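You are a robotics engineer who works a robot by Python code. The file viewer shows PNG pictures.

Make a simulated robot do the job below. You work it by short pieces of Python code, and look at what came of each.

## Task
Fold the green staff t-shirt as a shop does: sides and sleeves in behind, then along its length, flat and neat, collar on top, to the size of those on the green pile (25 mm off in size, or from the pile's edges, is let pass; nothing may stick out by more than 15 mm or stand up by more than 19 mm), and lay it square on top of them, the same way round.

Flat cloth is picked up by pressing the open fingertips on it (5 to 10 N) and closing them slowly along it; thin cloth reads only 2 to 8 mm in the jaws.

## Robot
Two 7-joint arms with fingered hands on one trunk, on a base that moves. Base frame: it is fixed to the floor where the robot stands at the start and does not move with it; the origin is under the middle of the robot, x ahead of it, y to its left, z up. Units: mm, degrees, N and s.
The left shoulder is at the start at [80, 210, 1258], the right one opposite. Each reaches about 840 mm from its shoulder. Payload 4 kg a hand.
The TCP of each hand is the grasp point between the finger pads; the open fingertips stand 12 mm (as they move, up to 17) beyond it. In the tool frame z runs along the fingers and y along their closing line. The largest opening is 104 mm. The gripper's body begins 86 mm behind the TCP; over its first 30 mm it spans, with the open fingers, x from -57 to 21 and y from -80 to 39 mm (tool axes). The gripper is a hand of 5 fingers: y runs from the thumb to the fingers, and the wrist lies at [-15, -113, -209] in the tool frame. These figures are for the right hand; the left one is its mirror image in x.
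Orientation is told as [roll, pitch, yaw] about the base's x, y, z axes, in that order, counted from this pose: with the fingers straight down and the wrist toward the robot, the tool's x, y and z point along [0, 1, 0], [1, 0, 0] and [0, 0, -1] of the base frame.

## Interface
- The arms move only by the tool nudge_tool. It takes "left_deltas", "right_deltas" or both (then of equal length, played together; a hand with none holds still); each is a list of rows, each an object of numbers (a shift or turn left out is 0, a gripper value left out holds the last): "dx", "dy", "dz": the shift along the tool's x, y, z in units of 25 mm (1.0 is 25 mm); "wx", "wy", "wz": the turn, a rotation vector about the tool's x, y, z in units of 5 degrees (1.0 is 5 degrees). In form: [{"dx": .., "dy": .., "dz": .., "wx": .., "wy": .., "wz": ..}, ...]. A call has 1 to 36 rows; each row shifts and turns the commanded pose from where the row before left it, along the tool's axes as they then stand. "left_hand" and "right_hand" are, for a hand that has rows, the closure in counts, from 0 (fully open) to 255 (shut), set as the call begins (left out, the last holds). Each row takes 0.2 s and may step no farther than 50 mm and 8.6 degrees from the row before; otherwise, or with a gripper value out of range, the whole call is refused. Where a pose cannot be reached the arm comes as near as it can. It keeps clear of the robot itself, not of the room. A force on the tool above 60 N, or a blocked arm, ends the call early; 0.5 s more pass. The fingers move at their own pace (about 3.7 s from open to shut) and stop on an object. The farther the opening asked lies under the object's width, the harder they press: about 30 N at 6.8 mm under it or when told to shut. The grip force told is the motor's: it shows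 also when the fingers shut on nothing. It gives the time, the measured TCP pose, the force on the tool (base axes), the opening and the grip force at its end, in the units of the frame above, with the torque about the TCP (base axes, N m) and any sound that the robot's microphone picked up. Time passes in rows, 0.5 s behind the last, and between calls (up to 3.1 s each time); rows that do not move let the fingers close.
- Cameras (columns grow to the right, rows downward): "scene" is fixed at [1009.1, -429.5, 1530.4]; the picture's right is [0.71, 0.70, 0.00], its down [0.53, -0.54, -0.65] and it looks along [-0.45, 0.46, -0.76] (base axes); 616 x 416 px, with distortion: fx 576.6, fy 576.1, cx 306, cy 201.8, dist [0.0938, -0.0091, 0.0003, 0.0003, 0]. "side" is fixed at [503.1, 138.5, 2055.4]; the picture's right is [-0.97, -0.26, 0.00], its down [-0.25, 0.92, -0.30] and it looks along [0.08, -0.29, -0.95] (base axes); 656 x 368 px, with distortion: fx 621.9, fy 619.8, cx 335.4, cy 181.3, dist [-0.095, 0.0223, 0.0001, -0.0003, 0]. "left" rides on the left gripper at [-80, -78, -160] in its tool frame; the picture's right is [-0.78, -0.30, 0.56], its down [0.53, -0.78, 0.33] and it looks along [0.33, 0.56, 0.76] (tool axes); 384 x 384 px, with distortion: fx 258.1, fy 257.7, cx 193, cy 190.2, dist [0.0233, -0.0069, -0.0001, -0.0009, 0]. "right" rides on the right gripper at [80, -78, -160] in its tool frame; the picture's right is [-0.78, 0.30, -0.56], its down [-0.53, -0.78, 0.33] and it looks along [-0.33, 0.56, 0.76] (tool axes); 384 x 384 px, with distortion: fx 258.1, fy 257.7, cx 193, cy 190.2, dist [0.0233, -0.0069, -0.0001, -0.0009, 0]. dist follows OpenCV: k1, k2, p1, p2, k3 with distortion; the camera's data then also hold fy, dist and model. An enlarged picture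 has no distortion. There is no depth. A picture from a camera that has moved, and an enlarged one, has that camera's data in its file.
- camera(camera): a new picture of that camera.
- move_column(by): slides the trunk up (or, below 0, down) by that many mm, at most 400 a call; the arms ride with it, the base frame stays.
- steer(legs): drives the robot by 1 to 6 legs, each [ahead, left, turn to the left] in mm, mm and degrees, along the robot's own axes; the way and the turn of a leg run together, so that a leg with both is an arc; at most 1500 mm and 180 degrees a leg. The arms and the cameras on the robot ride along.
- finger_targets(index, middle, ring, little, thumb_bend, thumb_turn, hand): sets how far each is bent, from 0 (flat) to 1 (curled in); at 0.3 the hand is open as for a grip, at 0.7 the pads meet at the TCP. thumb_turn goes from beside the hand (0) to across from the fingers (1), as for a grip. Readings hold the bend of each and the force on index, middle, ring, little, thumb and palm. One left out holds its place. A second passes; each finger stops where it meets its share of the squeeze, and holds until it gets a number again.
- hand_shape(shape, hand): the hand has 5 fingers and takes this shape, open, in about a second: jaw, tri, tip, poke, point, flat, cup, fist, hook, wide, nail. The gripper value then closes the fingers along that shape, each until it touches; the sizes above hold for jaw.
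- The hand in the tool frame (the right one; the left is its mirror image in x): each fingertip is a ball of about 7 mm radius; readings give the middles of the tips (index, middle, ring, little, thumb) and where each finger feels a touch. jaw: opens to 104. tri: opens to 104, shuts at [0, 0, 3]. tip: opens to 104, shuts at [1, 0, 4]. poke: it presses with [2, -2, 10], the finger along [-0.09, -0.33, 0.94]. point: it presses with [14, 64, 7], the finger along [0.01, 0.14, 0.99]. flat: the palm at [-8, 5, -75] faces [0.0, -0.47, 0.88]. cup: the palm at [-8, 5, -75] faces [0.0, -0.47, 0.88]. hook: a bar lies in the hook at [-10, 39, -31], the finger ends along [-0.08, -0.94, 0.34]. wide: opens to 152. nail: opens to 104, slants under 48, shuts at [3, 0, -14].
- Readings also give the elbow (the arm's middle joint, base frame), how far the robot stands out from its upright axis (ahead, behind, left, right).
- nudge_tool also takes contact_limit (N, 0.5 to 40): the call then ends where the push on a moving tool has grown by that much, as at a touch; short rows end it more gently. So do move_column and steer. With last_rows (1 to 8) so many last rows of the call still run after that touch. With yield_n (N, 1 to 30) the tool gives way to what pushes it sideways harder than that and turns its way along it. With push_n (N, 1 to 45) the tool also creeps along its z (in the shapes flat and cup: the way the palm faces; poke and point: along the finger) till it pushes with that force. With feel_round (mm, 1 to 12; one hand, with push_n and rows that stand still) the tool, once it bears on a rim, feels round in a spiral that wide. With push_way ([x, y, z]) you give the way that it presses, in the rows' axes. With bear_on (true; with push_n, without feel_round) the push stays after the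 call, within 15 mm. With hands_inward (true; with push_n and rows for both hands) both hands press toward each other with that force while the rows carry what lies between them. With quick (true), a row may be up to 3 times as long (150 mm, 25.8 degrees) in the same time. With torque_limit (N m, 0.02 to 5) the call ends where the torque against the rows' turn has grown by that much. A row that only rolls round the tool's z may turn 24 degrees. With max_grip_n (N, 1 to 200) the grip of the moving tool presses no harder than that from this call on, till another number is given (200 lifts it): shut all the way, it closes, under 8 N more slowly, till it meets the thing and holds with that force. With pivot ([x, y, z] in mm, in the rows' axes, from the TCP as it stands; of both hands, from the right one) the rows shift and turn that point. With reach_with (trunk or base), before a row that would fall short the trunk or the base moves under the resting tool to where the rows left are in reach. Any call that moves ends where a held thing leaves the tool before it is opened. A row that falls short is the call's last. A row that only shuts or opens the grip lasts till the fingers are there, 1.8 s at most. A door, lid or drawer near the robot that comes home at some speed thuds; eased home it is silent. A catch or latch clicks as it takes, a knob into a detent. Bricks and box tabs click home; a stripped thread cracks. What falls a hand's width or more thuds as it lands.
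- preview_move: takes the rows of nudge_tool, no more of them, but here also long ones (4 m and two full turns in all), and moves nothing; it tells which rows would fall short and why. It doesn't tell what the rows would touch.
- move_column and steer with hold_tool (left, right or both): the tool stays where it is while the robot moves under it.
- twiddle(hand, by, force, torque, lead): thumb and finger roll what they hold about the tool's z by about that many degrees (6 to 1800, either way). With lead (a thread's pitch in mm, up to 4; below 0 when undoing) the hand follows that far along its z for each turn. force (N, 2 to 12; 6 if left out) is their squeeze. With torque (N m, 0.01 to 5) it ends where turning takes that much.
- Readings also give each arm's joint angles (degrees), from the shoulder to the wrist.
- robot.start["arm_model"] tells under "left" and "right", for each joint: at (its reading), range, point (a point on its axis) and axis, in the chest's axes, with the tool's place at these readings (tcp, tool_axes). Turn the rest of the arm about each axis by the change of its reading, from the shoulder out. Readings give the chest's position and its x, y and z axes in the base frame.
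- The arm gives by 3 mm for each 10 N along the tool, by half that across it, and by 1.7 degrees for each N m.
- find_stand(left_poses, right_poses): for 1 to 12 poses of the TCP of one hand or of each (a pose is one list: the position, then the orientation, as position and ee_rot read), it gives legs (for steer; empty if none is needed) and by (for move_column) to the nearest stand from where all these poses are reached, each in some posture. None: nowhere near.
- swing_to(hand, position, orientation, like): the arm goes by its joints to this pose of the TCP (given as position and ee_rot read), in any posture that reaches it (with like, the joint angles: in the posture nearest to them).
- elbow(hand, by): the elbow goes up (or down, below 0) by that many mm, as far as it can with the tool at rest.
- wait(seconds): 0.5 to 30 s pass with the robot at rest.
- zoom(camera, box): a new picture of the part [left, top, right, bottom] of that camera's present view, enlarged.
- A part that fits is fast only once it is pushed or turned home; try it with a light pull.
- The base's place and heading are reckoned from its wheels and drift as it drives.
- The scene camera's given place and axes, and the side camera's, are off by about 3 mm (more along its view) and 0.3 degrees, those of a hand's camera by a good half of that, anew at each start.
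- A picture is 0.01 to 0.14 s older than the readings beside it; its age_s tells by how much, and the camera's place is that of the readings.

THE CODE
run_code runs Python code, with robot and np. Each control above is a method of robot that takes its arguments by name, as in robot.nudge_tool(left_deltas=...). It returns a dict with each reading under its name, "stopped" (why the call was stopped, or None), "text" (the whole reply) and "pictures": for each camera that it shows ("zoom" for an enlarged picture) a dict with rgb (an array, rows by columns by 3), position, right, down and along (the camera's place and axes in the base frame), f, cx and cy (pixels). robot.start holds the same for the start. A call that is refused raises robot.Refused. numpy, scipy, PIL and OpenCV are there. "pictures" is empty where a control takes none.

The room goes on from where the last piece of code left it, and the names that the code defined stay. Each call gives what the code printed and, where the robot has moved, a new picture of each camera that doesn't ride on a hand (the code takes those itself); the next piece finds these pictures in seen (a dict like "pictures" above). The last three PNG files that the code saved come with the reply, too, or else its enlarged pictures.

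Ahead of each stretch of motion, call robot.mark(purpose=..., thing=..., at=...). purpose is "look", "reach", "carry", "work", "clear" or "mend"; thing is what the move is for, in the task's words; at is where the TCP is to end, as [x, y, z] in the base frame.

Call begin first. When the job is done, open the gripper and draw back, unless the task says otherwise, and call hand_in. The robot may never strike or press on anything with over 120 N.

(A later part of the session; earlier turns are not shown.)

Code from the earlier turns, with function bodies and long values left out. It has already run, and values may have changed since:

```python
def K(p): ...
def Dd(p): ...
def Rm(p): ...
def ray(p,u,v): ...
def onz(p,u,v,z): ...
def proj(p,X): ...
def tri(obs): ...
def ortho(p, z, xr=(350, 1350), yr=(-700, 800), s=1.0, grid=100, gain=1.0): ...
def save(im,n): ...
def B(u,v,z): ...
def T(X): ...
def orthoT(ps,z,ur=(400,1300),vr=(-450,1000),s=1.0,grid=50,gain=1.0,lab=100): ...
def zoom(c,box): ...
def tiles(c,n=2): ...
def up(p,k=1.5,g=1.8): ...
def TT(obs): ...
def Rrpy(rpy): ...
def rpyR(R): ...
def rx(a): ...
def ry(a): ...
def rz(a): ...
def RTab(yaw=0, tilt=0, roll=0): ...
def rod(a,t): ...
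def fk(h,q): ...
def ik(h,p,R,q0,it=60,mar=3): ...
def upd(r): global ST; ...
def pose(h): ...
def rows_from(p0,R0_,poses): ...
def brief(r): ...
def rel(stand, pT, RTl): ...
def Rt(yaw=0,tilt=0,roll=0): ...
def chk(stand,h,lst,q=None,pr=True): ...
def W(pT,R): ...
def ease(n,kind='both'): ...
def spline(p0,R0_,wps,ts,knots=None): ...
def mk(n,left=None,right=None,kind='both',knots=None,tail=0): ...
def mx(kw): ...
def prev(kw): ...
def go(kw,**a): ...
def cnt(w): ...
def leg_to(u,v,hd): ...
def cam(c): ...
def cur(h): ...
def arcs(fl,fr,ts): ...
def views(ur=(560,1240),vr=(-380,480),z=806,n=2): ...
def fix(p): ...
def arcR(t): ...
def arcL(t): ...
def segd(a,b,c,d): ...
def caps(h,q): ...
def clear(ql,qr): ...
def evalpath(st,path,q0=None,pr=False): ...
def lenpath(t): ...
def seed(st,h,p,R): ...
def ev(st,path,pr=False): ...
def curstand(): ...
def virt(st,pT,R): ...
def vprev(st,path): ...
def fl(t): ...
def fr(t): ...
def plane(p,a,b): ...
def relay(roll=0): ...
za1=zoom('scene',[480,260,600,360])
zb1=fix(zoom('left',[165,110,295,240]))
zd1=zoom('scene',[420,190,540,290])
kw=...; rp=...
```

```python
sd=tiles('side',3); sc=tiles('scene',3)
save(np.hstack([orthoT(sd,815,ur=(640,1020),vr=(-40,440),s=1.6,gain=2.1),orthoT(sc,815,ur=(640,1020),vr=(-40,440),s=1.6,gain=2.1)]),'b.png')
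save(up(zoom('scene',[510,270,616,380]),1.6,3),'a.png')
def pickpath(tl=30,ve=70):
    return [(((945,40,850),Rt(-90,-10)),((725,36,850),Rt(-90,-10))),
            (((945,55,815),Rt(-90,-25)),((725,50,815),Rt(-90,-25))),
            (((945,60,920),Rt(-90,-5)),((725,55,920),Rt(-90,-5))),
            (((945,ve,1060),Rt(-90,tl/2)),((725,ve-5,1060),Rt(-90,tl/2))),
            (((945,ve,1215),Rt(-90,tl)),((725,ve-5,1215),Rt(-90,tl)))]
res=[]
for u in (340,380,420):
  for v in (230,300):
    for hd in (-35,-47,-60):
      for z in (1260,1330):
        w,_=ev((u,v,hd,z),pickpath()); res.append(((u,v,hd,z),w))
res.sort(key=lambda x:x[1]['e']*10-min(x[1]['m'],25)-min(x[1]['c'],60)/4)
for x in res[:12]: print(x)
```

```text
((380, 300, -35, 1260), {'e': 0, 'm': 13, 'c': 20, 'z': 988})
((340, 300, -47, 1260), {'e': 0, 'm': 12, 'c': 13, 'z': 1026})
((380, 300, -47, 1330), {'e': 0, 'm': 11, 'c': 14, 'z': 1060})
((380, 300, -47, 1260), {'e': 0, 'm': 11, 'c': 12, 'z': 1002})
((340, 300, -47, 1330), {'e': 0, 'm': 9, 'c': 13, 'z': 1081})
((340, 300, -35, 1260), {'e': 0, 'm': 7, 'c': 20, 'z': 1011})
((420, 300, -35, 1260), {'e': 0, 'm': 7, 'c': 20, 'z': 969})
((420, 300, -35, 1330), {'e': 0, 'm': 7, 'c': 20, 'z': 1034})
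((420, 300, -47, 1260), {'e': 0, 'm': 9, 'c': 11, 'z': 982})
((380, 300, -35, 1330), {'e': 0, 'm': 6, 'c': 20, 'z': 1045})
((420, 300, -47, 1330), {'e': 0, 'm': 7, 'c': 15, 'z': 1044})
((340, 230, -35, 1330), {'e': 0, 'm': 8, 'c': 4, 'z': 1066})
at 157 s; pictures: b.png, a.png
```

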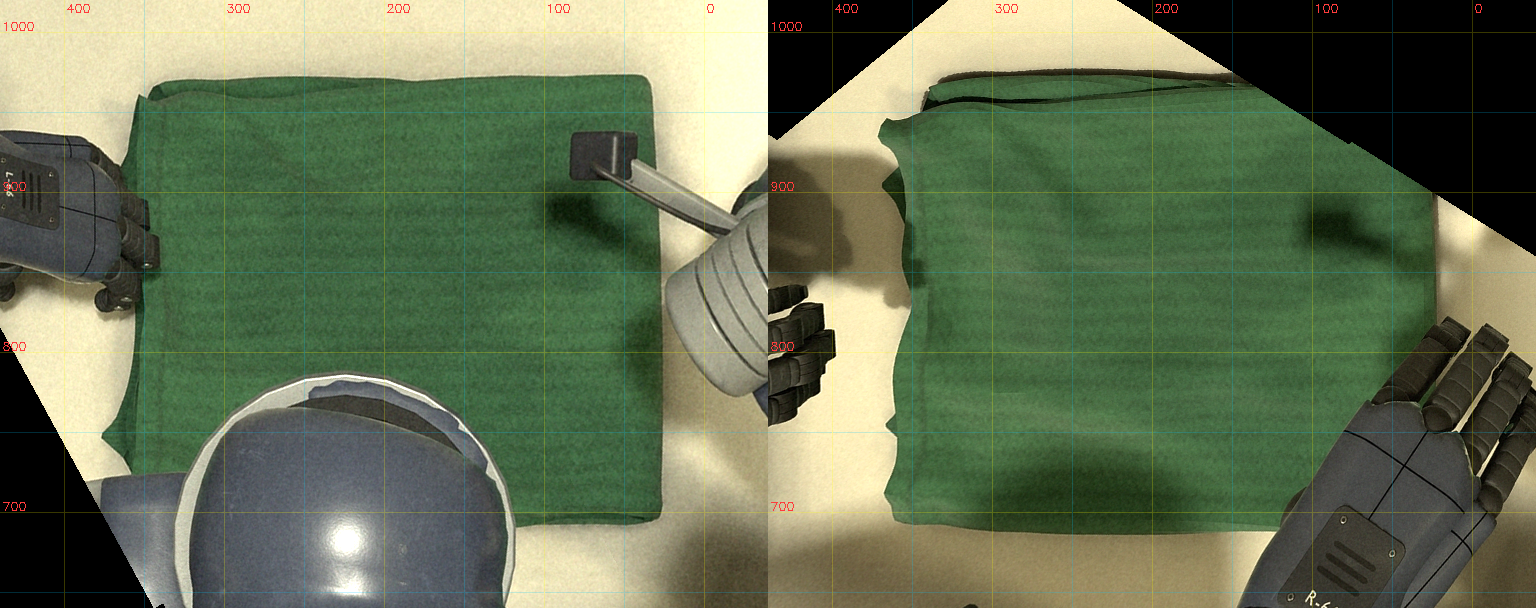

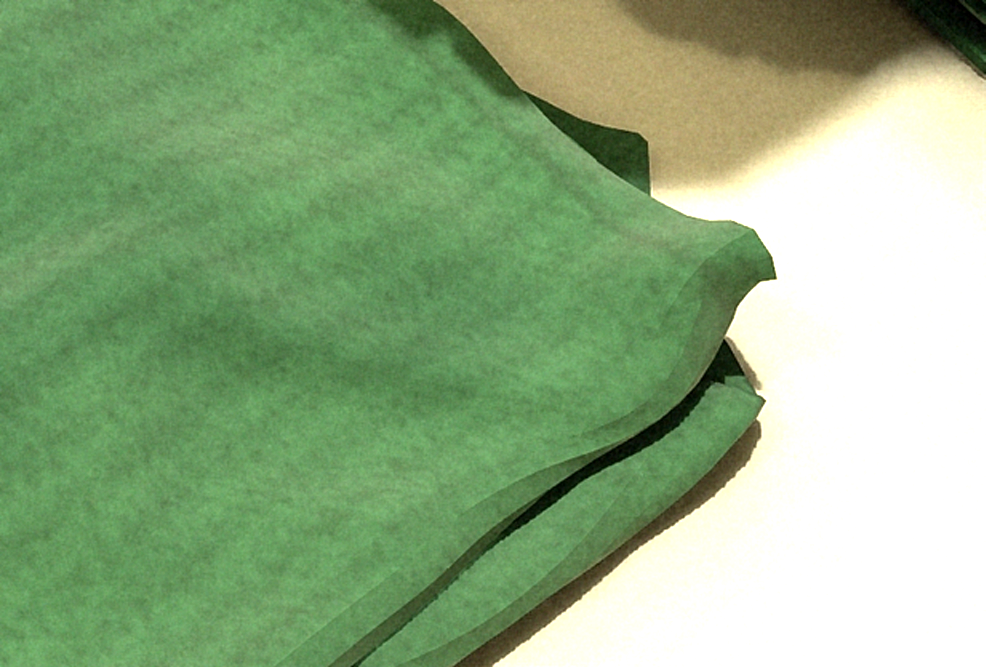

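```python
def laypath(vc=604):
    pts=[(1030,1215,30),(1030,1170,30),(900,1085,30),(780,975,30),(700,895,32),(672,868,35),(610,880,25)]
    return [(((u,vc+110,z),Rt(0,t)),((u,vc-110,z),Rt(0,t))) for u,z,t in pts]
res=[]
for u in (300,350,400):
  for v in (260,310):
    for hd in (15,27,40):
      for z in (1260,1320):
        w,_=ev((u,v,hd,z),laypath()); res.append(((u,v,hd,z),w))
res.sort(key=lambda x:x[1]['e']*10-min(x[1]['m'],25)-min(x[1]['c'],60)/4)
for x in res[:10]: print(x)
ev(res[0][0],laypath(),True)
stA=(380,300,-40,1280)
ev(stA,pickpath(),True)
_=vprev(stA,[(((945,150,900),Rt(-90,0)),((700,0,930),Rt(-70,0)))]+pickpath())
```

```text
((300, 310, 15, 1320), {'e': 0, 'm': 21, 'c': 20, 'z': 1021})
((300, 260, 15, 1320), {'e': 0, 'm': 23, 'c': 11, 'z': 1020})
((300, 260, 15, 1260), {'e': 0, 'm': 19, 'c': 13, 'z': 960})
((300, 310, 15, 1260), {'e': 0, 'm': 17, 'c': 20, 'z': 962})
((300, 310, 27, 1320), {'e': 0, 'm': 17, 'c': 20, 'z': 1020})
((350, 310, 15, 1320), {'e': 0, 'm': 14, 'c': 20, 'z': 1020})
((300, 310, 27, 1260), {'e': 0, 'm': 12, 'c': 20, 'z': 960})
((350, 260, 27, 1320), {'e': 0, 'm': 13, 'c': 8, 'z': 1020})
((350, 310, 15, 1260), {'e': 0, 'm': 9, 'c': 20, 'z': 960})
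((350, 310, 27, 1320), {'e': 0, 'm': 9, 'c': 20, 'z': 1020})
[1030  714 1215] e 0 0 ql [  0.  70.  15.  46.  16. -54. -31.] qr [-18.  68. -22.  51. -27. -70.  49.] clr 20 elbz 1193
[1030  714 1170] e 0 0 ql [  0.  65.  16.  46.  18. -50. -34.] qr [-18.  63. -21.  51. -31. -66.  52.] clr 20 elbz 1169
[ 900  714 1085] e 0 0 ql [  0.  36.  18.  80.  27. -59. -38.] qr [-25.  40. -21.  75. -43. -76.  58.] clr 20 elbz 1067
[780 714 975] e 0 0 ql [  3.   9.  22.  93.  46. -53. -54.] qr [-37.  21. -22.  79. -56. -79.  75.] clr 20 elbz 1021
[700 714 895] e 0 0 ql [  6.  -6.  26.  89.  69. -48. -78.] qr [-49.  15. -23.  70. -64. -83.  94.] clr 20 elbz 1023
[672 714 868] e 0 0 ql [  8.  -9.  27.  84.  82. -49. -93.] qr [-56.  15. -21.  62. -67. -86. 103.] clr 20 elbz 1026
[610 714 880] e 0 0 ql [  7. -16.  32.  97.  69. -55. -78.] qr [-63.  14. -19.  73. -57. -94.  97.] clr 20 elbz 1025
[945  40 850] e 0 0 ql [ -1.  41.   7.  52.  18. -77. -57.] qr [-66.  28.  33.  75. -42. -95.  80.] clr 20 elbz 1008
[945  55 815] e 0 0 ql [ -2.  47.   1.  37.   8. -76. -50.] qr [-64.  29.  42.  72. -30. -91.  74.] clr 20 elbz 1010
[945  60 920] e 0 0 ql [  5.  39.   3.  67.  25. -88. -54.] qr [ -79.   37.   45.   81.  -59. -100.   73.] clr 20 elbz 1032
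[ 945   70 1060] e 0 0 ql [ 19.  42.  -6.  84.  49. -93. -46.] qr [ -89.   53.   49.   82.  -94. -101.   66.] clr 20 elbz 1043
[ 945   70 1215] e 0 0 ql [ 34.  57. -19.  87.  73. -87. -32.] qr [ -87.   66.   37.   77. -115. -103.   54.] clr 20 elbz 1099
every row is in reach
left fingertips at the last pose, as now bent (base frame): [[1064.0, -200.0, 1201.0], [1080.0, -197.0, 1201.0], [1097.0, -193.0, 1204.0], [1111.0, -185.0, 1216.0], [1059.0, -147.0, 1172.0]]
right fingertips at the last pose, as now bent (base frame): [[861.0, -245.0, 1202.0], [844.0, -249.0, 1202.0], [827.0, -251.0, 1206.0], [812.0, -249.0, 1217.0], [845.0, -194.0, 1173.0]]
at 157 s; pictures: scene, side
```

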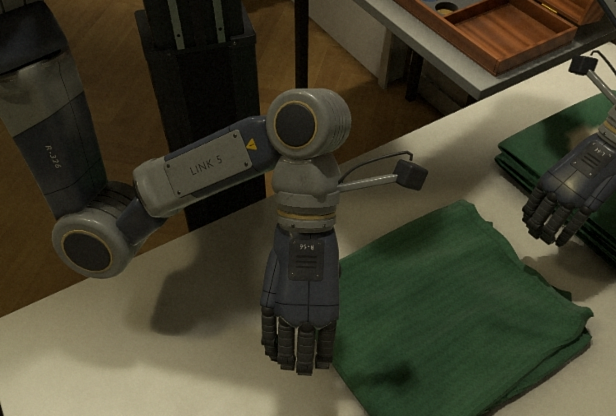

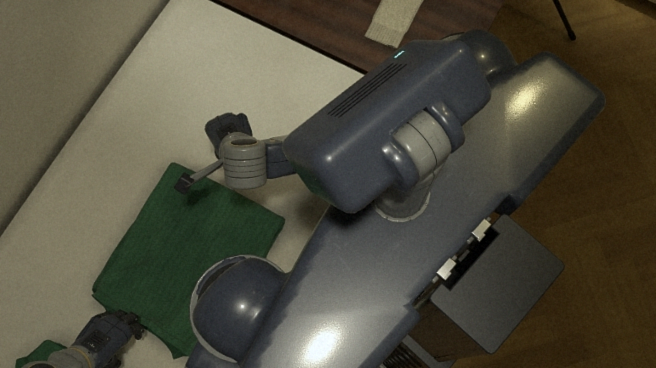

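```python
robot.mark(purpose='reach',thing='folded green t-shirt, folded end',at=W((944,42,860),Rt())[0].tolist())
r=upd(robot.move_column(by=30))
r=upd(robot.steer(legs=[leg_to(380,300,-40)])); brief(r); print(curstand(),r['stands out'])
kw=mk(18,left=[W((925,200,905),Rt(-95,-9)),W((944,42,860),Rt(-90,-10))],right=[W((712,55,925),Rt(-76,-5)),W((724,37,860),Rt(-90,-10))],knots=np.array([0,.6,1]))
rp=prev(kw)
if r['stopped'] is None and 'every row is in reach' in rp['text']:
    r=go(kw,left_hand=cnt(36),right_hand=cnt(36))
    pl=cam('left'); pr=cam('right')
    save(np.hstack([up(pl,2,1.5),up(pr,2,1.3)]),'c.png')
    save(np.hstack([orthoT([fix(pl)],811,ur=(660,1020),vr=(-60,180),s=2.5,gain=1.5,grid=20,lab=40),orthoT([fix(pr)],811,ur=(660,1020),vr=(-60,180),s=2.5,gain=1.3,grid=20,lab=40)]),'a.png')
```

```text
stopped None t 160.8 base [445.7, 199.1, -54.4] chest [449.5, 198.2, 1285.7]
left T [866.5 447.2 910.2] rpyT [   0.     6.1 -115.5] F [ 0.8 -0.  -0.6] w 46.2 g 0.1 ff [0.0, 0.0, 0.1, 0.1, 0.0, 0.0] q [106.7, 80.7, -113.9, 93.0, 112.1, -67.4, -97.5] elb [ 690.  683. 1245.]
right T [697.   76.6 976.5] rpyT [ -0.2  -0.4 -60.6] F [-1.6  1.2  1.2] w 46.2 g 0.0 ff [0.1, 0.0, 0.0, 0.0, 0.1, 0.0] q [-26.6, 24.9, -36.1, 103.4, -24.9, -115.2, 68.1] elb [ 417.   47. 1007.]
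(np.float64(378.3862232391324), np.float64(300.3202750250129), -40.8, 1285.7) [440.0, 270.0, 580.0, 290.0]
left_deltas 18 max mm 31.8 max deg 2.6
right_deltas 18 max mm 10.9 max deg 2.6
every row is in reach
left fingertips at the last pose, as now bent (base frame): [[922.0, -212.0, 851.0], [938.0, -216.0, 851.0], [954.0, -221.0, 854.0], [968.0, -228.0, 867.0], [942.0, -155.0, 863.0]]
right fingertips at the last pose, as now bent (base frame): [[719.0, -168.0, 851.0], [702.0, -164.0, 851.0], [685.0, -161.0, 854.0], [670.0, -162.0, 866.0], [727.0, -108.0, 862.0]]
stopped None t 165.0 base [445.7, 199.0, -54.4] chest [449.9, 195.9, 1285.7]
left T [952.  40. 860.] rpyT [  0.2  10.  -90. ] F [ 1.  -1.1  0.1] w 35.7 g 0.1 ff [0.0, 0.1, 0.1, 0.0, 0.0, 0.1] q [32.0, 73.1, -106.7, 54.7, 99.9, -42.6, -31.8] elb [ 873.  379. 1204.]
right T [731.9  34.8 860.3] rpyT [  0.2  10.1 -90.1] F [-1.5 -0.2  0.8] w 35.0 g 0.0 ff [0.0, 0.1, 0.0, 0.0, 0.0, 0.0] q [-28.6, 27.4, -23.3, 75.7, -16.8, -104.4, 94.8] elb [ 428.   53. 1011.]
at 165 s; pictures: scene, side, c.png, a.png
```

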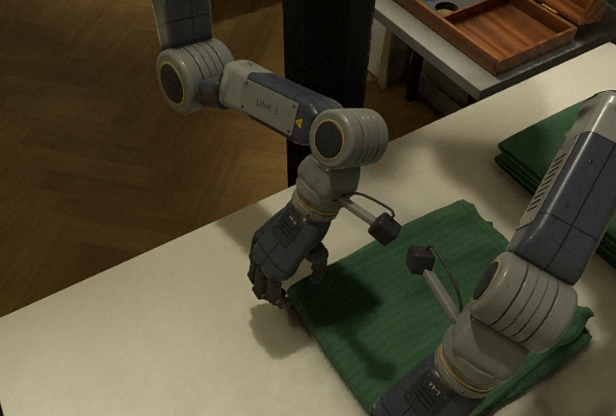

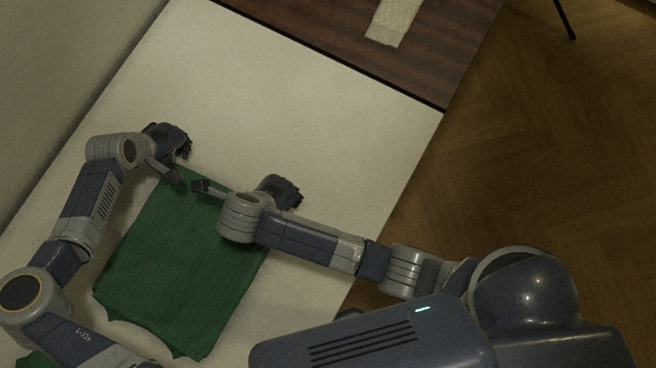

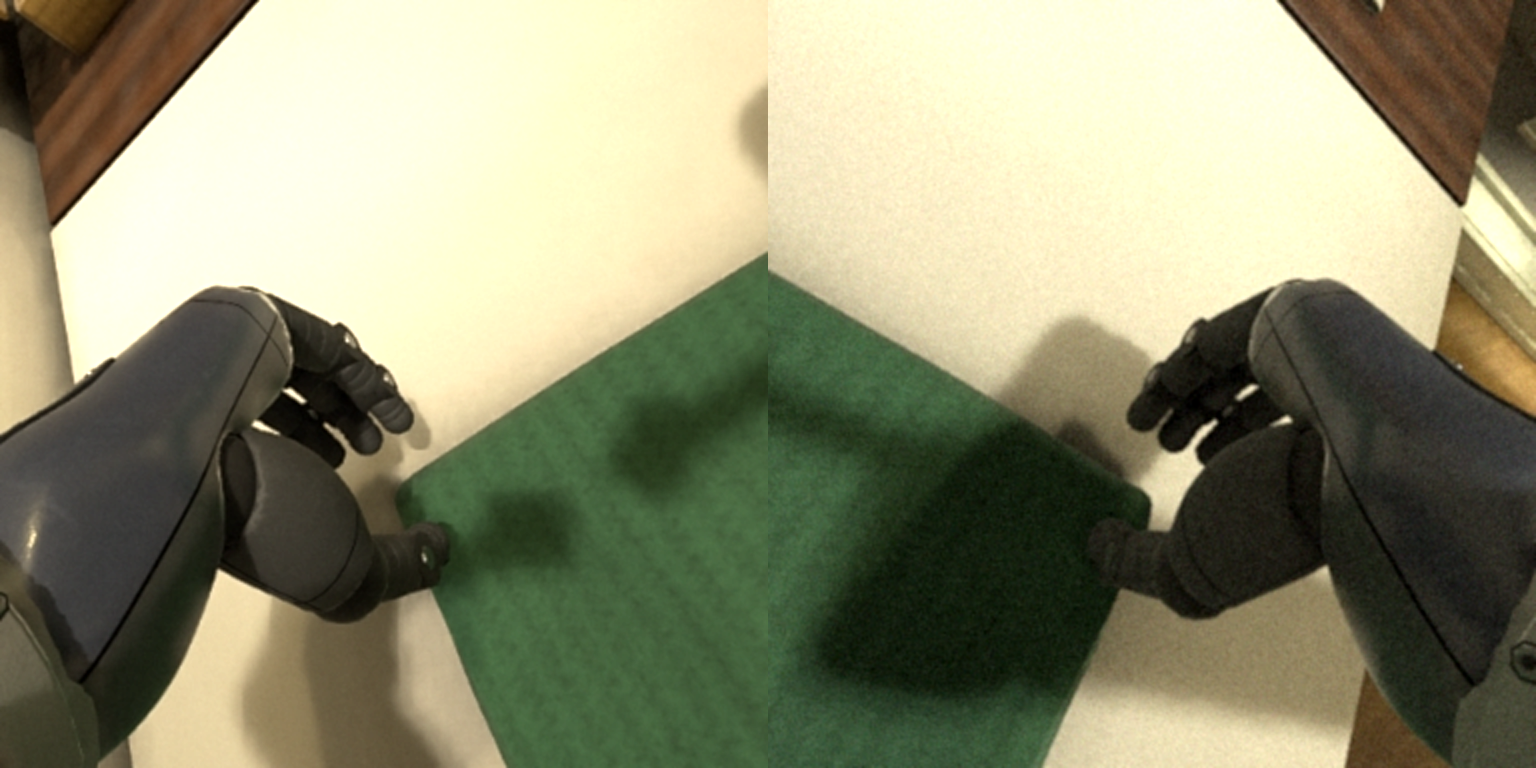

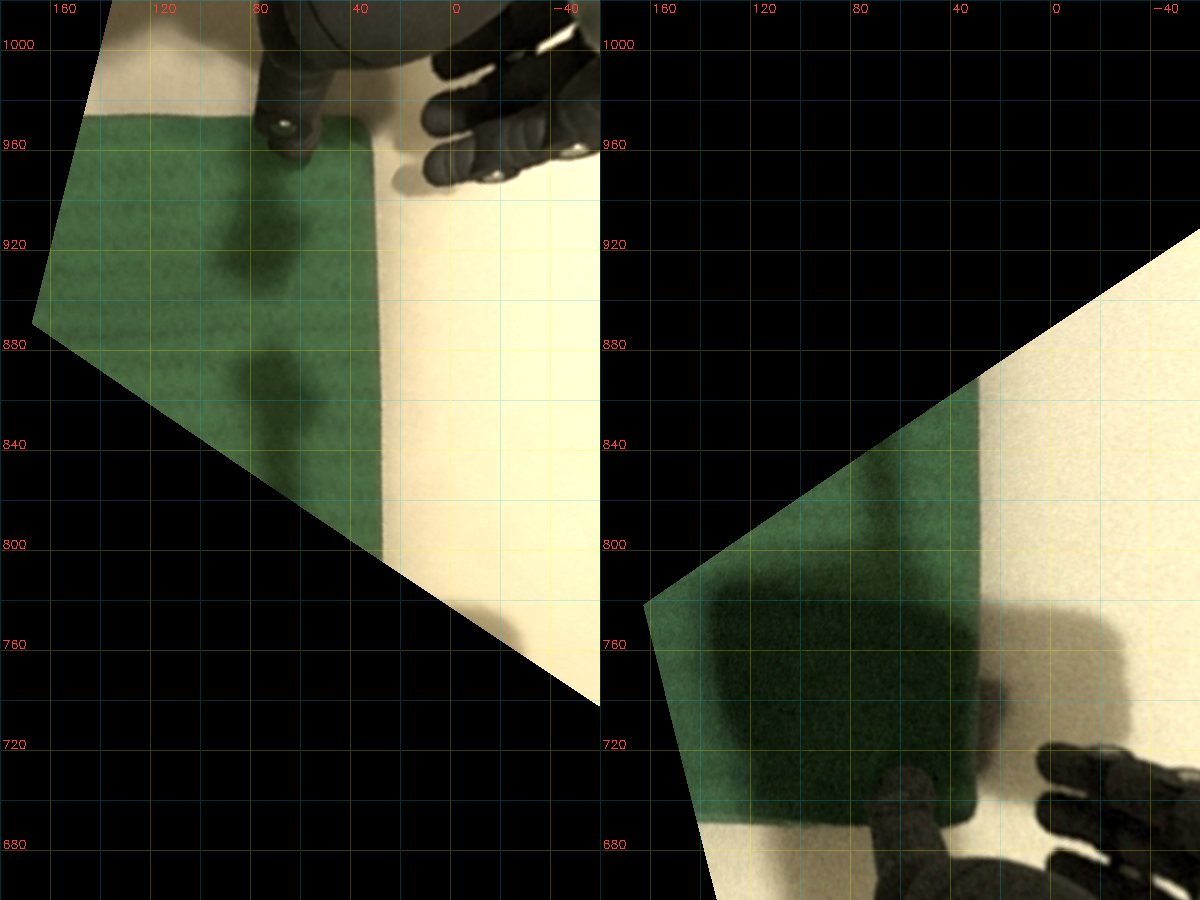

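```python
c=curstand()
_=vprev(c,pickpath()[1:])
robot.mark(purpose='reach',thing='folded green t-shirt, folded end',at=W((944,55,815),Rt())[0].tolist())
r=go(mk(6,left=[W((944,41,820),Rt(-90,-10))],right=[W((723,39.5,820),Rt(-90,-10))]))
rows=[{} for _ in range(6)]
r=go(dict(left_deltas=rows,right_deltas=rows),push_n=6)
print(r['left_fingertips'],r['right_fingertips'])
save(np.hstack([up(zoom('left',[100,120,300,320]),2,1.8),up(zoom('right',[90,120,290,320]),2,2.0)]),'a.png')
save(up(zoom('scene',[240,250,370,350]),2,3),'b.png')
```

```text
every row is in reach
left fingertips at the last pose, as now bent (base frame): [[931.0, -180.0, 1224.0], [948.0, -184.0, 1224.0], [965.0, -187.0, 1228.0], [980.0, -186.0, 1240.0], [948.0, -138.0, 1200.0]]
right fingertips at the last pose, as now bent (base frame): [[728.0, -135.0, 1224.0], [712.0, -131.0, 1224.0], [696.0, -126.0, 1228.0], [682.0, -119.0, 1239.0], [733.0, -90.0, 1199.0]]
stopped None t 166.7 base [445.7, 199.0, -54.4] chest [449.7, 195.7, 1285.7]
left T [951.9  38.3 820.6] rpyT [  0.   10.1 -90. ] F [0.7 0.6 0.4] w 35.9 g 0.0 ff [0.1, 0.0, 0.0, 0.0, 0.0, 0.0] q [29.3, 67.5, -105.0, 47.7, 99.7, -40.9, -36.9] elb [ 863.  367. 1176.]
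right T [731.2  37.5 820.2] rpyT [ -0.2   9.8 -90.1] F [-1.2  1.2 -0.3] w 35.0 g 0.1 ff [0.1, 0.0, 0.1, 0.0, 0.0, 0.0] q [-29.6, 25.9, -23.4, 69.7, -17.1, -98.2, 97.9] elb [ 422.   56. 1008.]
stopped None t 168.4 base [445.7, 199.0, -54.4] chest [448.5, 196.6, 1285.9]
left T [952.   38.7 816.2] rpyT [  0.1   9.9 -90. ] F [ 1.4 -0.3  5.8] w 32.5 g 0.1 ff [3.0, 0.4, 0.0, 0.0, 0.1, 0.1] q [29.0, 66.7, -104.5, 46.6, 99.8, -40.7, -38.1] elb [ 861.  367. 1172.]
right T [730.7  37.4 816. ] rpyT [  0.    9.5 -90.2] F [-2.4 -0.2  7.4] w 35.9 g 0.1 ff [4.8, 0.0, 0.0, 0.0, 0.0, 0.1] q [-29.7, 25.8, -23.4, 68.8, -17.2, -97.4, 98.5] elb [ 421.   57. 1008.]
[[-6.2, 24.6, 3.8], [11.1, 24.2, 4.1], [27.6, 25.8, 0.0], [42.9, 27.3, -11.9], [0.5, -25.8, 3.7]] [[5.9, 24.0, 4.2], [-10.7, 25.4, 2.6], [-28.7, 25.9, 0.2], [-42.8, 28.2, -12.0], [-0.3, -26.1, 1.9]]
at 168 s; pictures: scene, side, a.png, b.png
```

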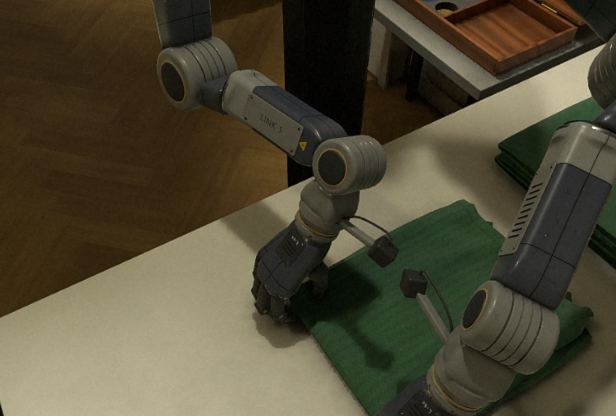

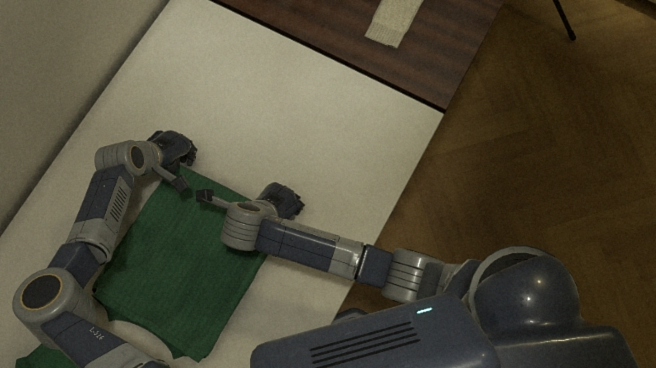

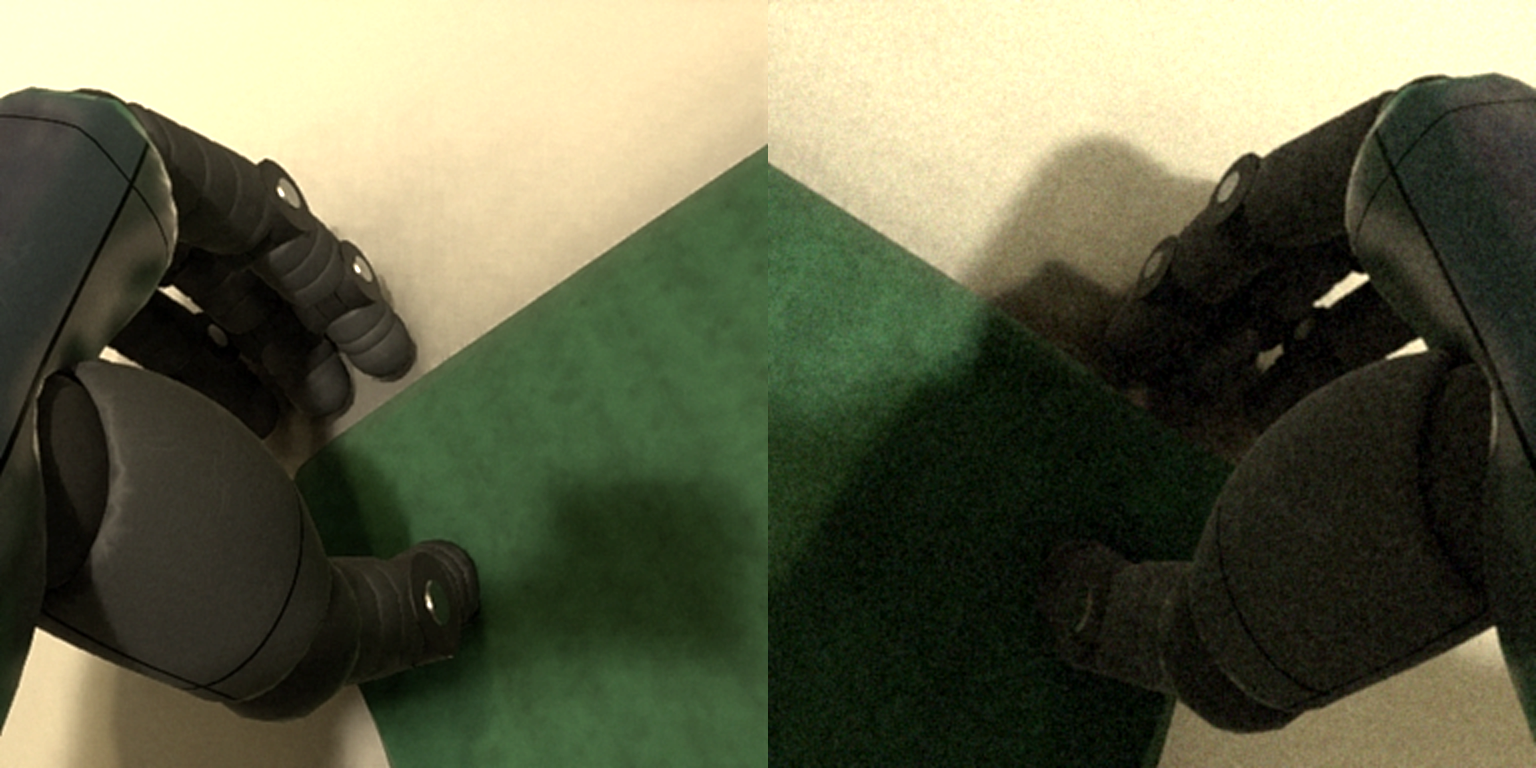

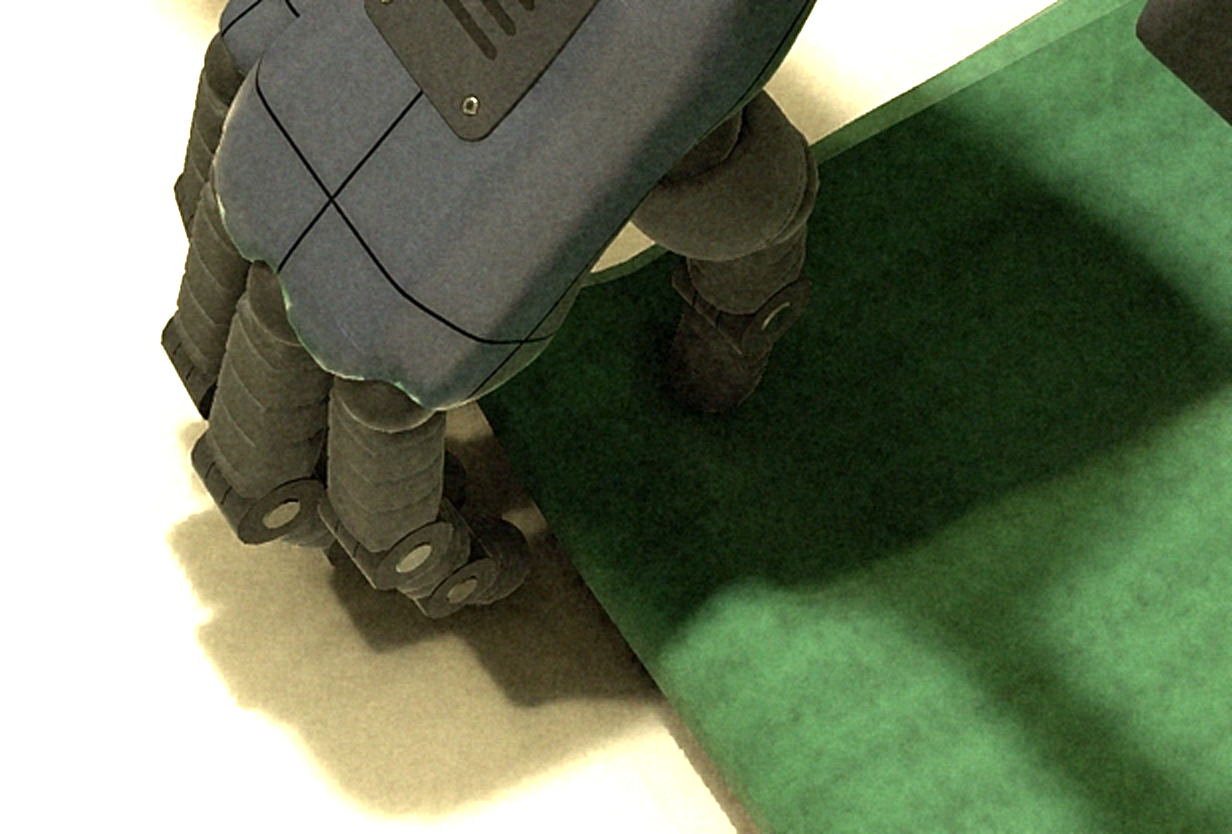

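```python
pL,_=cur('left'); pR,_=cur('right')
kw=mk(6,left=[W((pL[0],pL[1]+13,pL[2]-0.8),Rt(-90,-22))],right=[W((pR[0],pR[1]+13,pR[2]-0.8),Rt(-90,-22))],kind='lin',tail=5)
r=go(kw,left_hand=255,right_hand=255,push_n=5)
print(r['left_fingertips'],r['right_fingertips'])
save(np.hstack([up(zoom('left',[120,140,300,320]),2,2.0),up(zoom('right',[90,140,270,320]),2,2.4)]),'a.png')
save(up(zoom('scene',[240,250,370,350]),2,3.5),'b.png')
```

```text
stopped None t 171.1 base [445.7, 199.1, -54.4] chest [448.7, 196.2, 1285.8]
left T [951.9  51.8 816.4] rpyT [ -0.3  22.4 -90. ] F [ 1.  -1.5  5.1] w 0.0 g 30.3 ff [0.1, 0.0, 0.0, 0.0, 0.0, 0.0] q [20.9, 69.6, -106.8, 39.0, 98.3, -51.2, -32.5] elb [ 858.  326. 1186.]
right T [731.2  52.2 813.4] rpyT [ -0.1  22.5 -89.7] F [-1.8  2.6  6.7] w 0.0 g 30.6 ff [0.0, 0.1, 0.1, 0.0, 0.0, 0.0] q [-27.3, 25.5, -18.7, 70.4, -6.7, -95.5, 92.5] elb [ 418.   54. 1007.]
[[-6.6, 5.3, 5.6], [10.3, 3.0, 5.0], [27.7, 0.6, 0.8], [42.5, 2.3, -12.3], [-1.4, -11.0, 2.5]] [[6.5, 3.8, 3.7], [-10.2, 3.2, 4.5], [-27.2, 0.4, -0.6], [-43.1, 1.7, -12.9], [-0.5, -16.2, 2.9]]
at 171 s; pictures: scene, side, a.png, b.png
```

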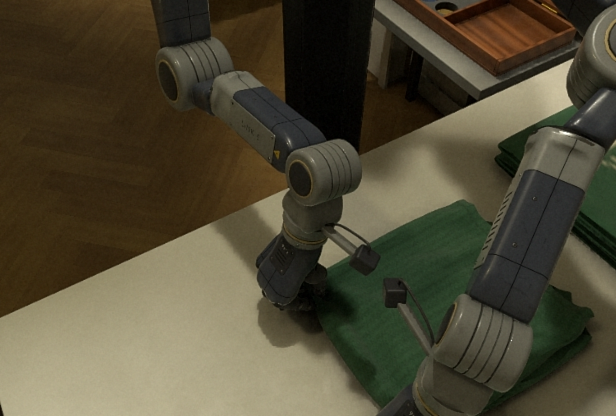

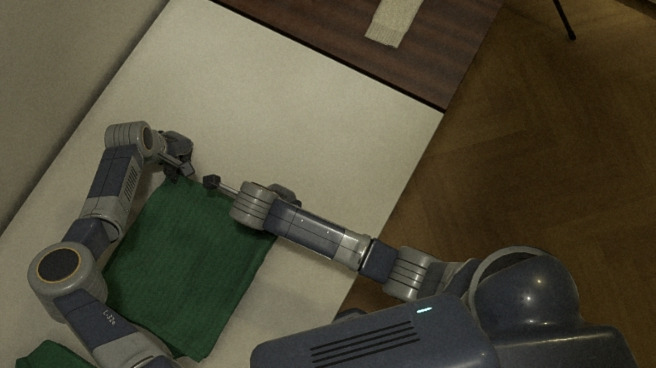

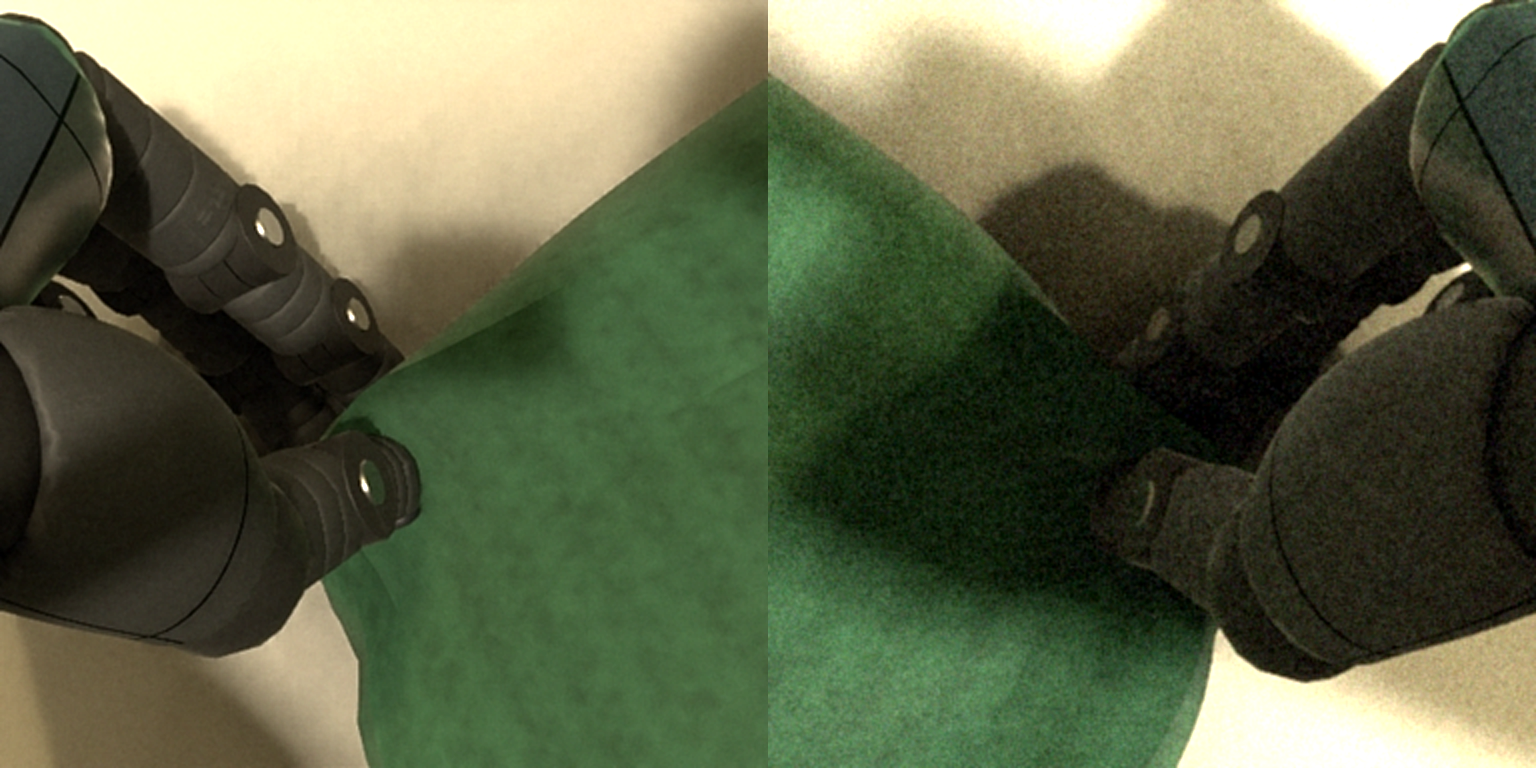

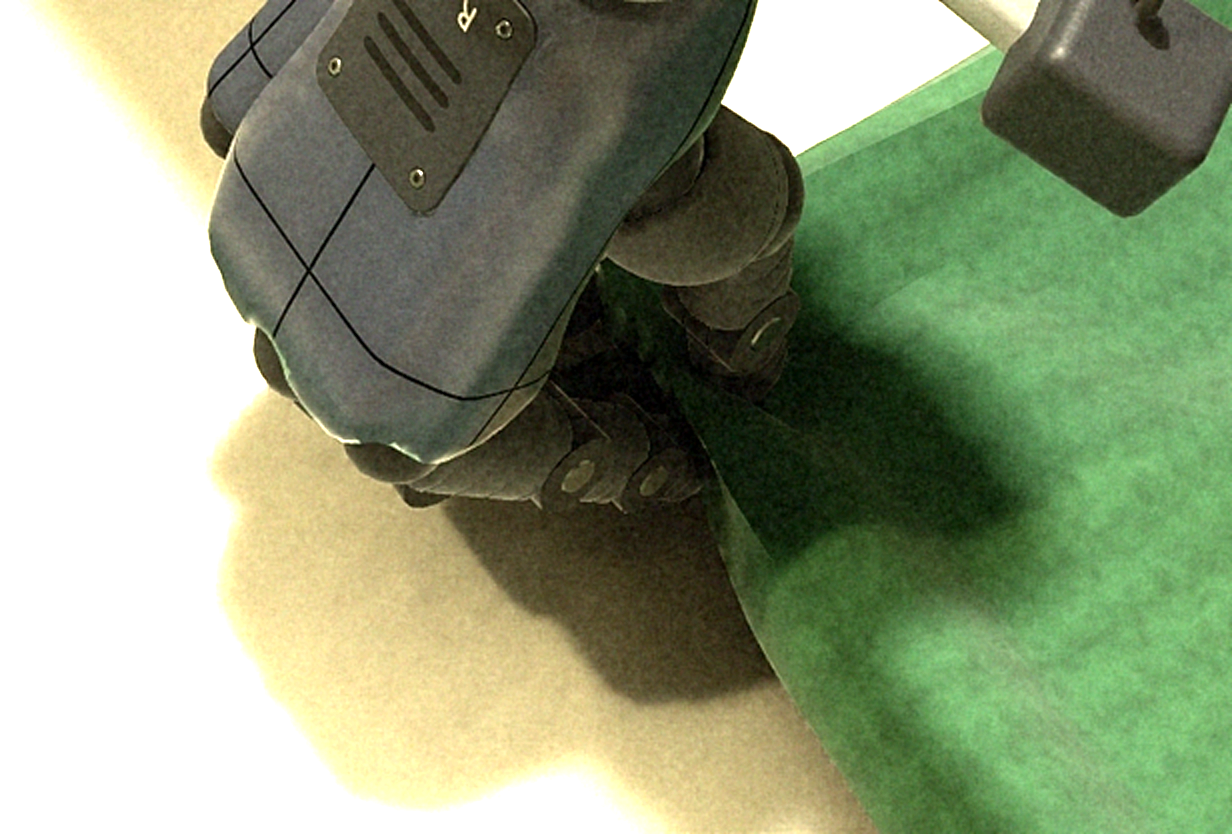

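```python
pL,_=cur('left'); pR,_=cur('right'); print(pL,pR)
robot.mark(purpose='carry',thing='folded green t-shirt, onto the pile',at=W((672,714,868),Rt())[0].tolist())
kw=mk(10,left=[W((944,58,850),Rt(-90,-17)),W((944.5,72,920),Rt(-90,-5))],right=[W((723,58,848),Rt(-90,-17)),W((722.5,72,920),Rt(-90,-5))]); mx(kw)
r=go(kw)
print(r['left_fingertips'],r['right_fingertips'])
save(np.hstack([up(cam('left'),2,1.5),up(cam('right'),2,1.5)]),'c.png')
save(up(zoom('scene',[270,170,616,416]),2,2.8),'b.png')
```

```text
[943.91339857  53.78698322 816.4       ] [723.22702753  54.2060745  813.4       ]
left_deltas 10 max mm 14.2 max deg 2.4
right_deltas 10 max mm 14.6 max deg 2.4
stopped None t 173.5 base [445.7, 199.0, -54.4] chest [450.2, 196.7, 1285.0]
left T [952.7  71.6 918.5] rpyT [ -0.2   4.6 -90. ] F [ 0.5 -1.3  0.1] w 0.0 g 30.3 ff [0.1, 0.0, 0.1, 0.0, 0.0, 0.0] q [44.8, 76.3, -102.3, 69.4, 97.6, -44.5, -30.6] elb [ 876.  444. 1218.]
right T [730.3  71.1 917.3] rpyT [ -0.3   5.  -90.1] F [-2.   1.5  0.3] w 0.0 g 29.8 ff [0.0, 0.1, 0.1, 0.1, 0.0, 0.0] q [-41.8, 31.2, -15.2, 79.4, -25.9, -115.5, 93.6] elb [ 450.   83. 1018.]
[[-6.9, 6.1, 5.2], [10.1, 3.2, 6.1], [27.7, 0.6, 0.8], [42.5, 2.3, -12.3], [-1.1, -9.6, 3.0]] [[7.2, 5.2, 4.7], [-11.7, 3.6, 5.4], [-27.7, -0.1, 0.9], [-43.1, 1.7, -12.9], [-0.2, -14.8, 2.5]]
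at 174 s; pictures: scene, side, c.png, b.png
```

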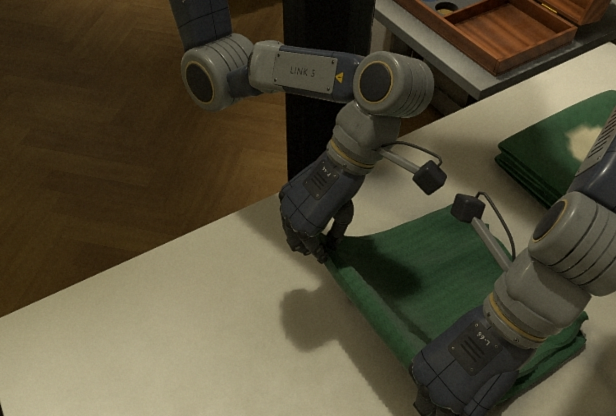

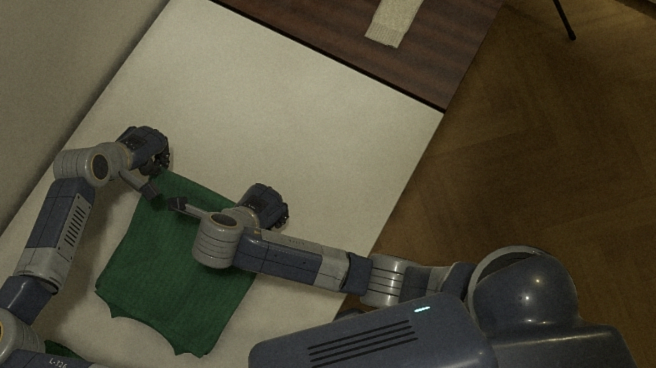

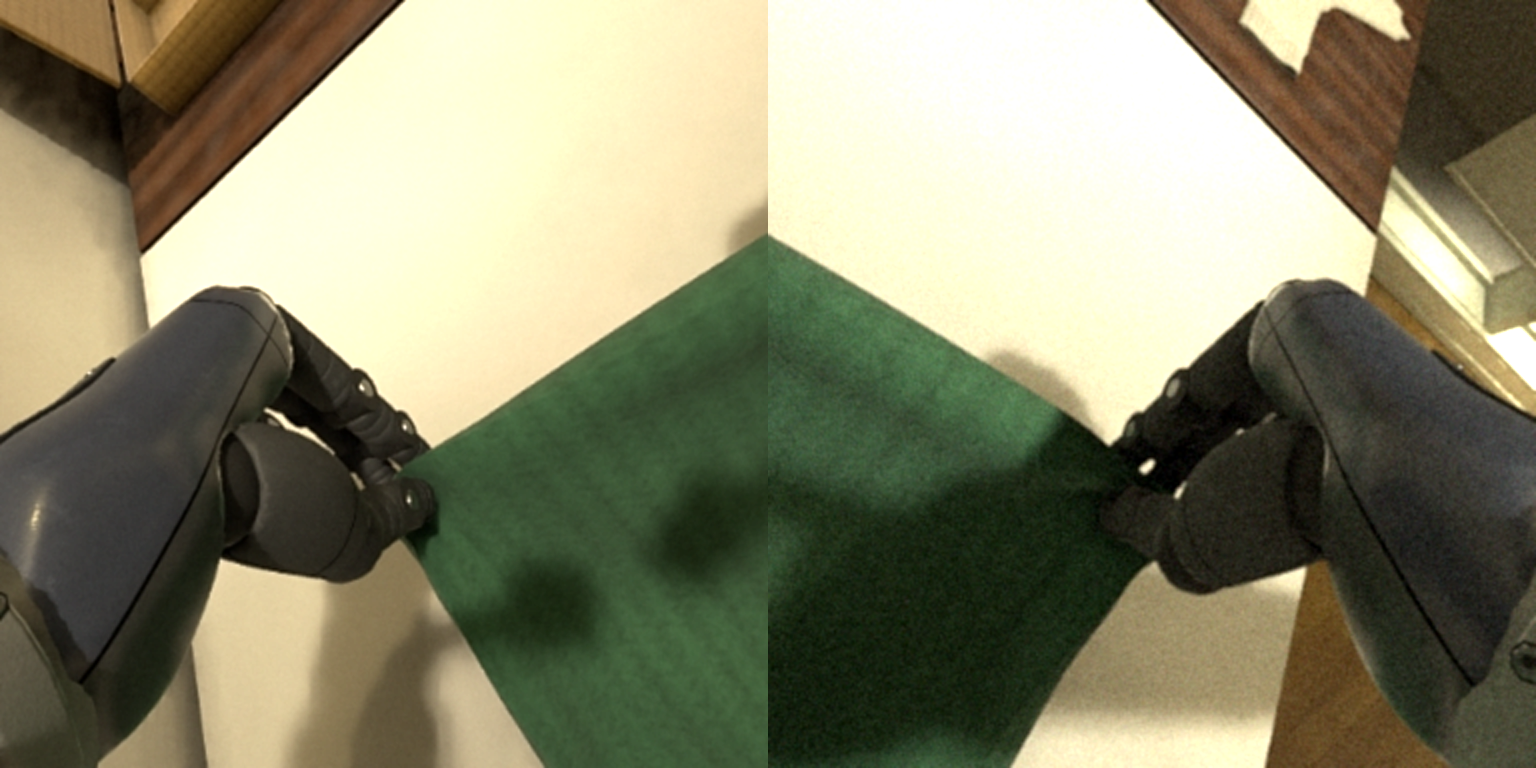

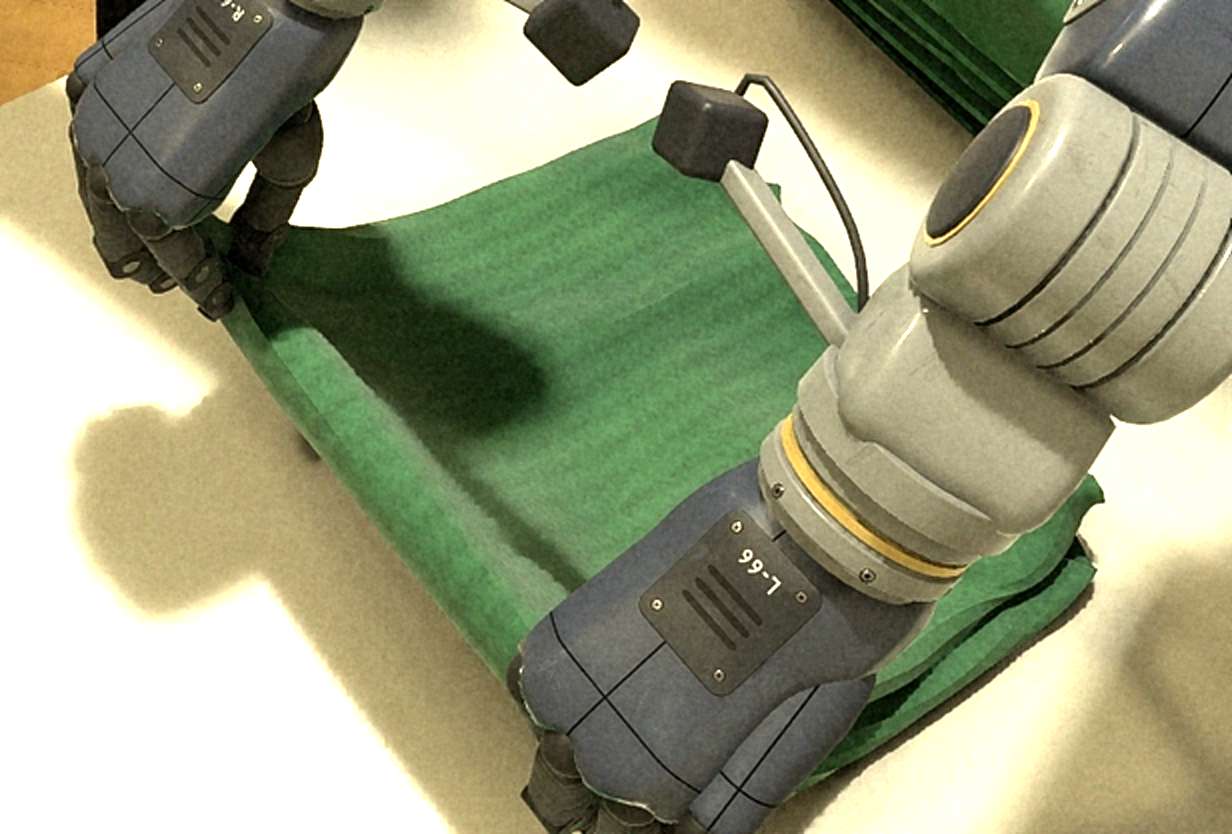

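```python
kw=mk(22,left=[W((944.5,80,1050),Rt(-90,10)),W((944.5,80,1180),Rt(-90,25))],right=[W((722.5,80,1050),Rt(-90,10)),W((722.5,80,1180),Rt(-90,25))])
rp=prev(kw)
if 'every row is in reach' in rp['text']:
    r=go(kw)
    r=upd(robot.move_column(by=35)); brief(r)
    print(r['left_fingertips'],r['right_fingertips'])
    save(np.hstack([up(cam('left'),2,1.5),up(cam('right'),2,1.5)]),'c.png')
    save(up(cam('scene'),2,2.4),'b.png'); save(up(cam('side'),2,2.4),'a.png')
```

```text
left_deltas 22 max mm 16.3 max deg 1.9
right_deltas 22 max mm 16.3 max deg 1.9
every row is in reach
left fingertips at the last pose, as now bent (base frame): [[934.0, -154.0, 1178.0], [951.0, -156.0, 1176.0], [970.0, -155.0, 1179.0], [985.0, -155.0, 1192.0], [944.0, -141.0, 1173.0]]
right fingertips at the last pose, as now bent (base frame): [[733.0, -104.0, 1177.0], [714.0, -98.0, 1177.0], [700.0, -90.0, 1180.0], [686.0, -82.0, 1192.0], [730.0, -85.0, 1171.0]]
stopped None t 178.5 base [445.7, 199.0, -54.4] chest [450.4, 197.2, 1285.9]
left T [ 951.7   77.7 1179.2] rpyT [ -0.  -24.8 -90. ] F [-0.6  0.1  0.9] w 0.0 g 30.0 ff [0.0, 0.1, 0.0, 0.1, 0.0, 0.0] q [63.8, 84.6, -76.6, 88.2, 115.2, -48.5, -35.1] elb [ 852.  539. 1253.]
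right T [ 730.3   77.2 1180.2] rpyT [  0.  -24.9 -90.1] F [-1.5  0.5  0.7] w 0.0 g 30.5 ff [0.0, 0.0, 0.1, 0.1, 0.0, 0.1] q [-85.6, 61.2, 33.5, 77.8, -105.8, -108.0, 56.4] elb [ 484.  274. 1127.]
stopped None t 179.6 base [445.7, 199.0, -54.4] chest [450.9, 197.0, 1320.4]
left T [ 952.6   77.1 1214. ] rpyT [ -0.1 -24.8 -90. ] F [-0.9  0.4  0.5] w 0.0 g 30.8 ff [0.0, 0.0, 0.0, 0.0, 0.0, 0.1] q [63.9, 85.2, -77.2, 88.0, 116.2, -47.9, -35.5] elb [ 852.  539. 1291.]
right T [ 730.8   77.2 1214.5] rpyT [  0. -25. -90.] F [0.  0.  1.5] w 0.0 g 29.6 ff [0.0, 0.0, 0.0, 0.1, 0.0, 0.1] q [-86.0, 61.4, 34.3, 77.8, -106.3, -107.5, 56.5] elb [ 483.  275. 1162.]
[[-6.9, 6.1, 5.2], [10.1, 3.2, 6.1], [27.7, 0.6, 0.8], [42.5, 2.3, -12.3], [-1.1, -9.6, 3.0]] [[7.7, 4.8, 5.3], [-11.5, 4.8, 6.2], [-28.1, 0.2, 0.3], [-43.1, 1.7, -12.9], [-0.9, -13.1, 3.5]]
at 180 s; pictures: scene, side, c.png, b.png, a.png
```

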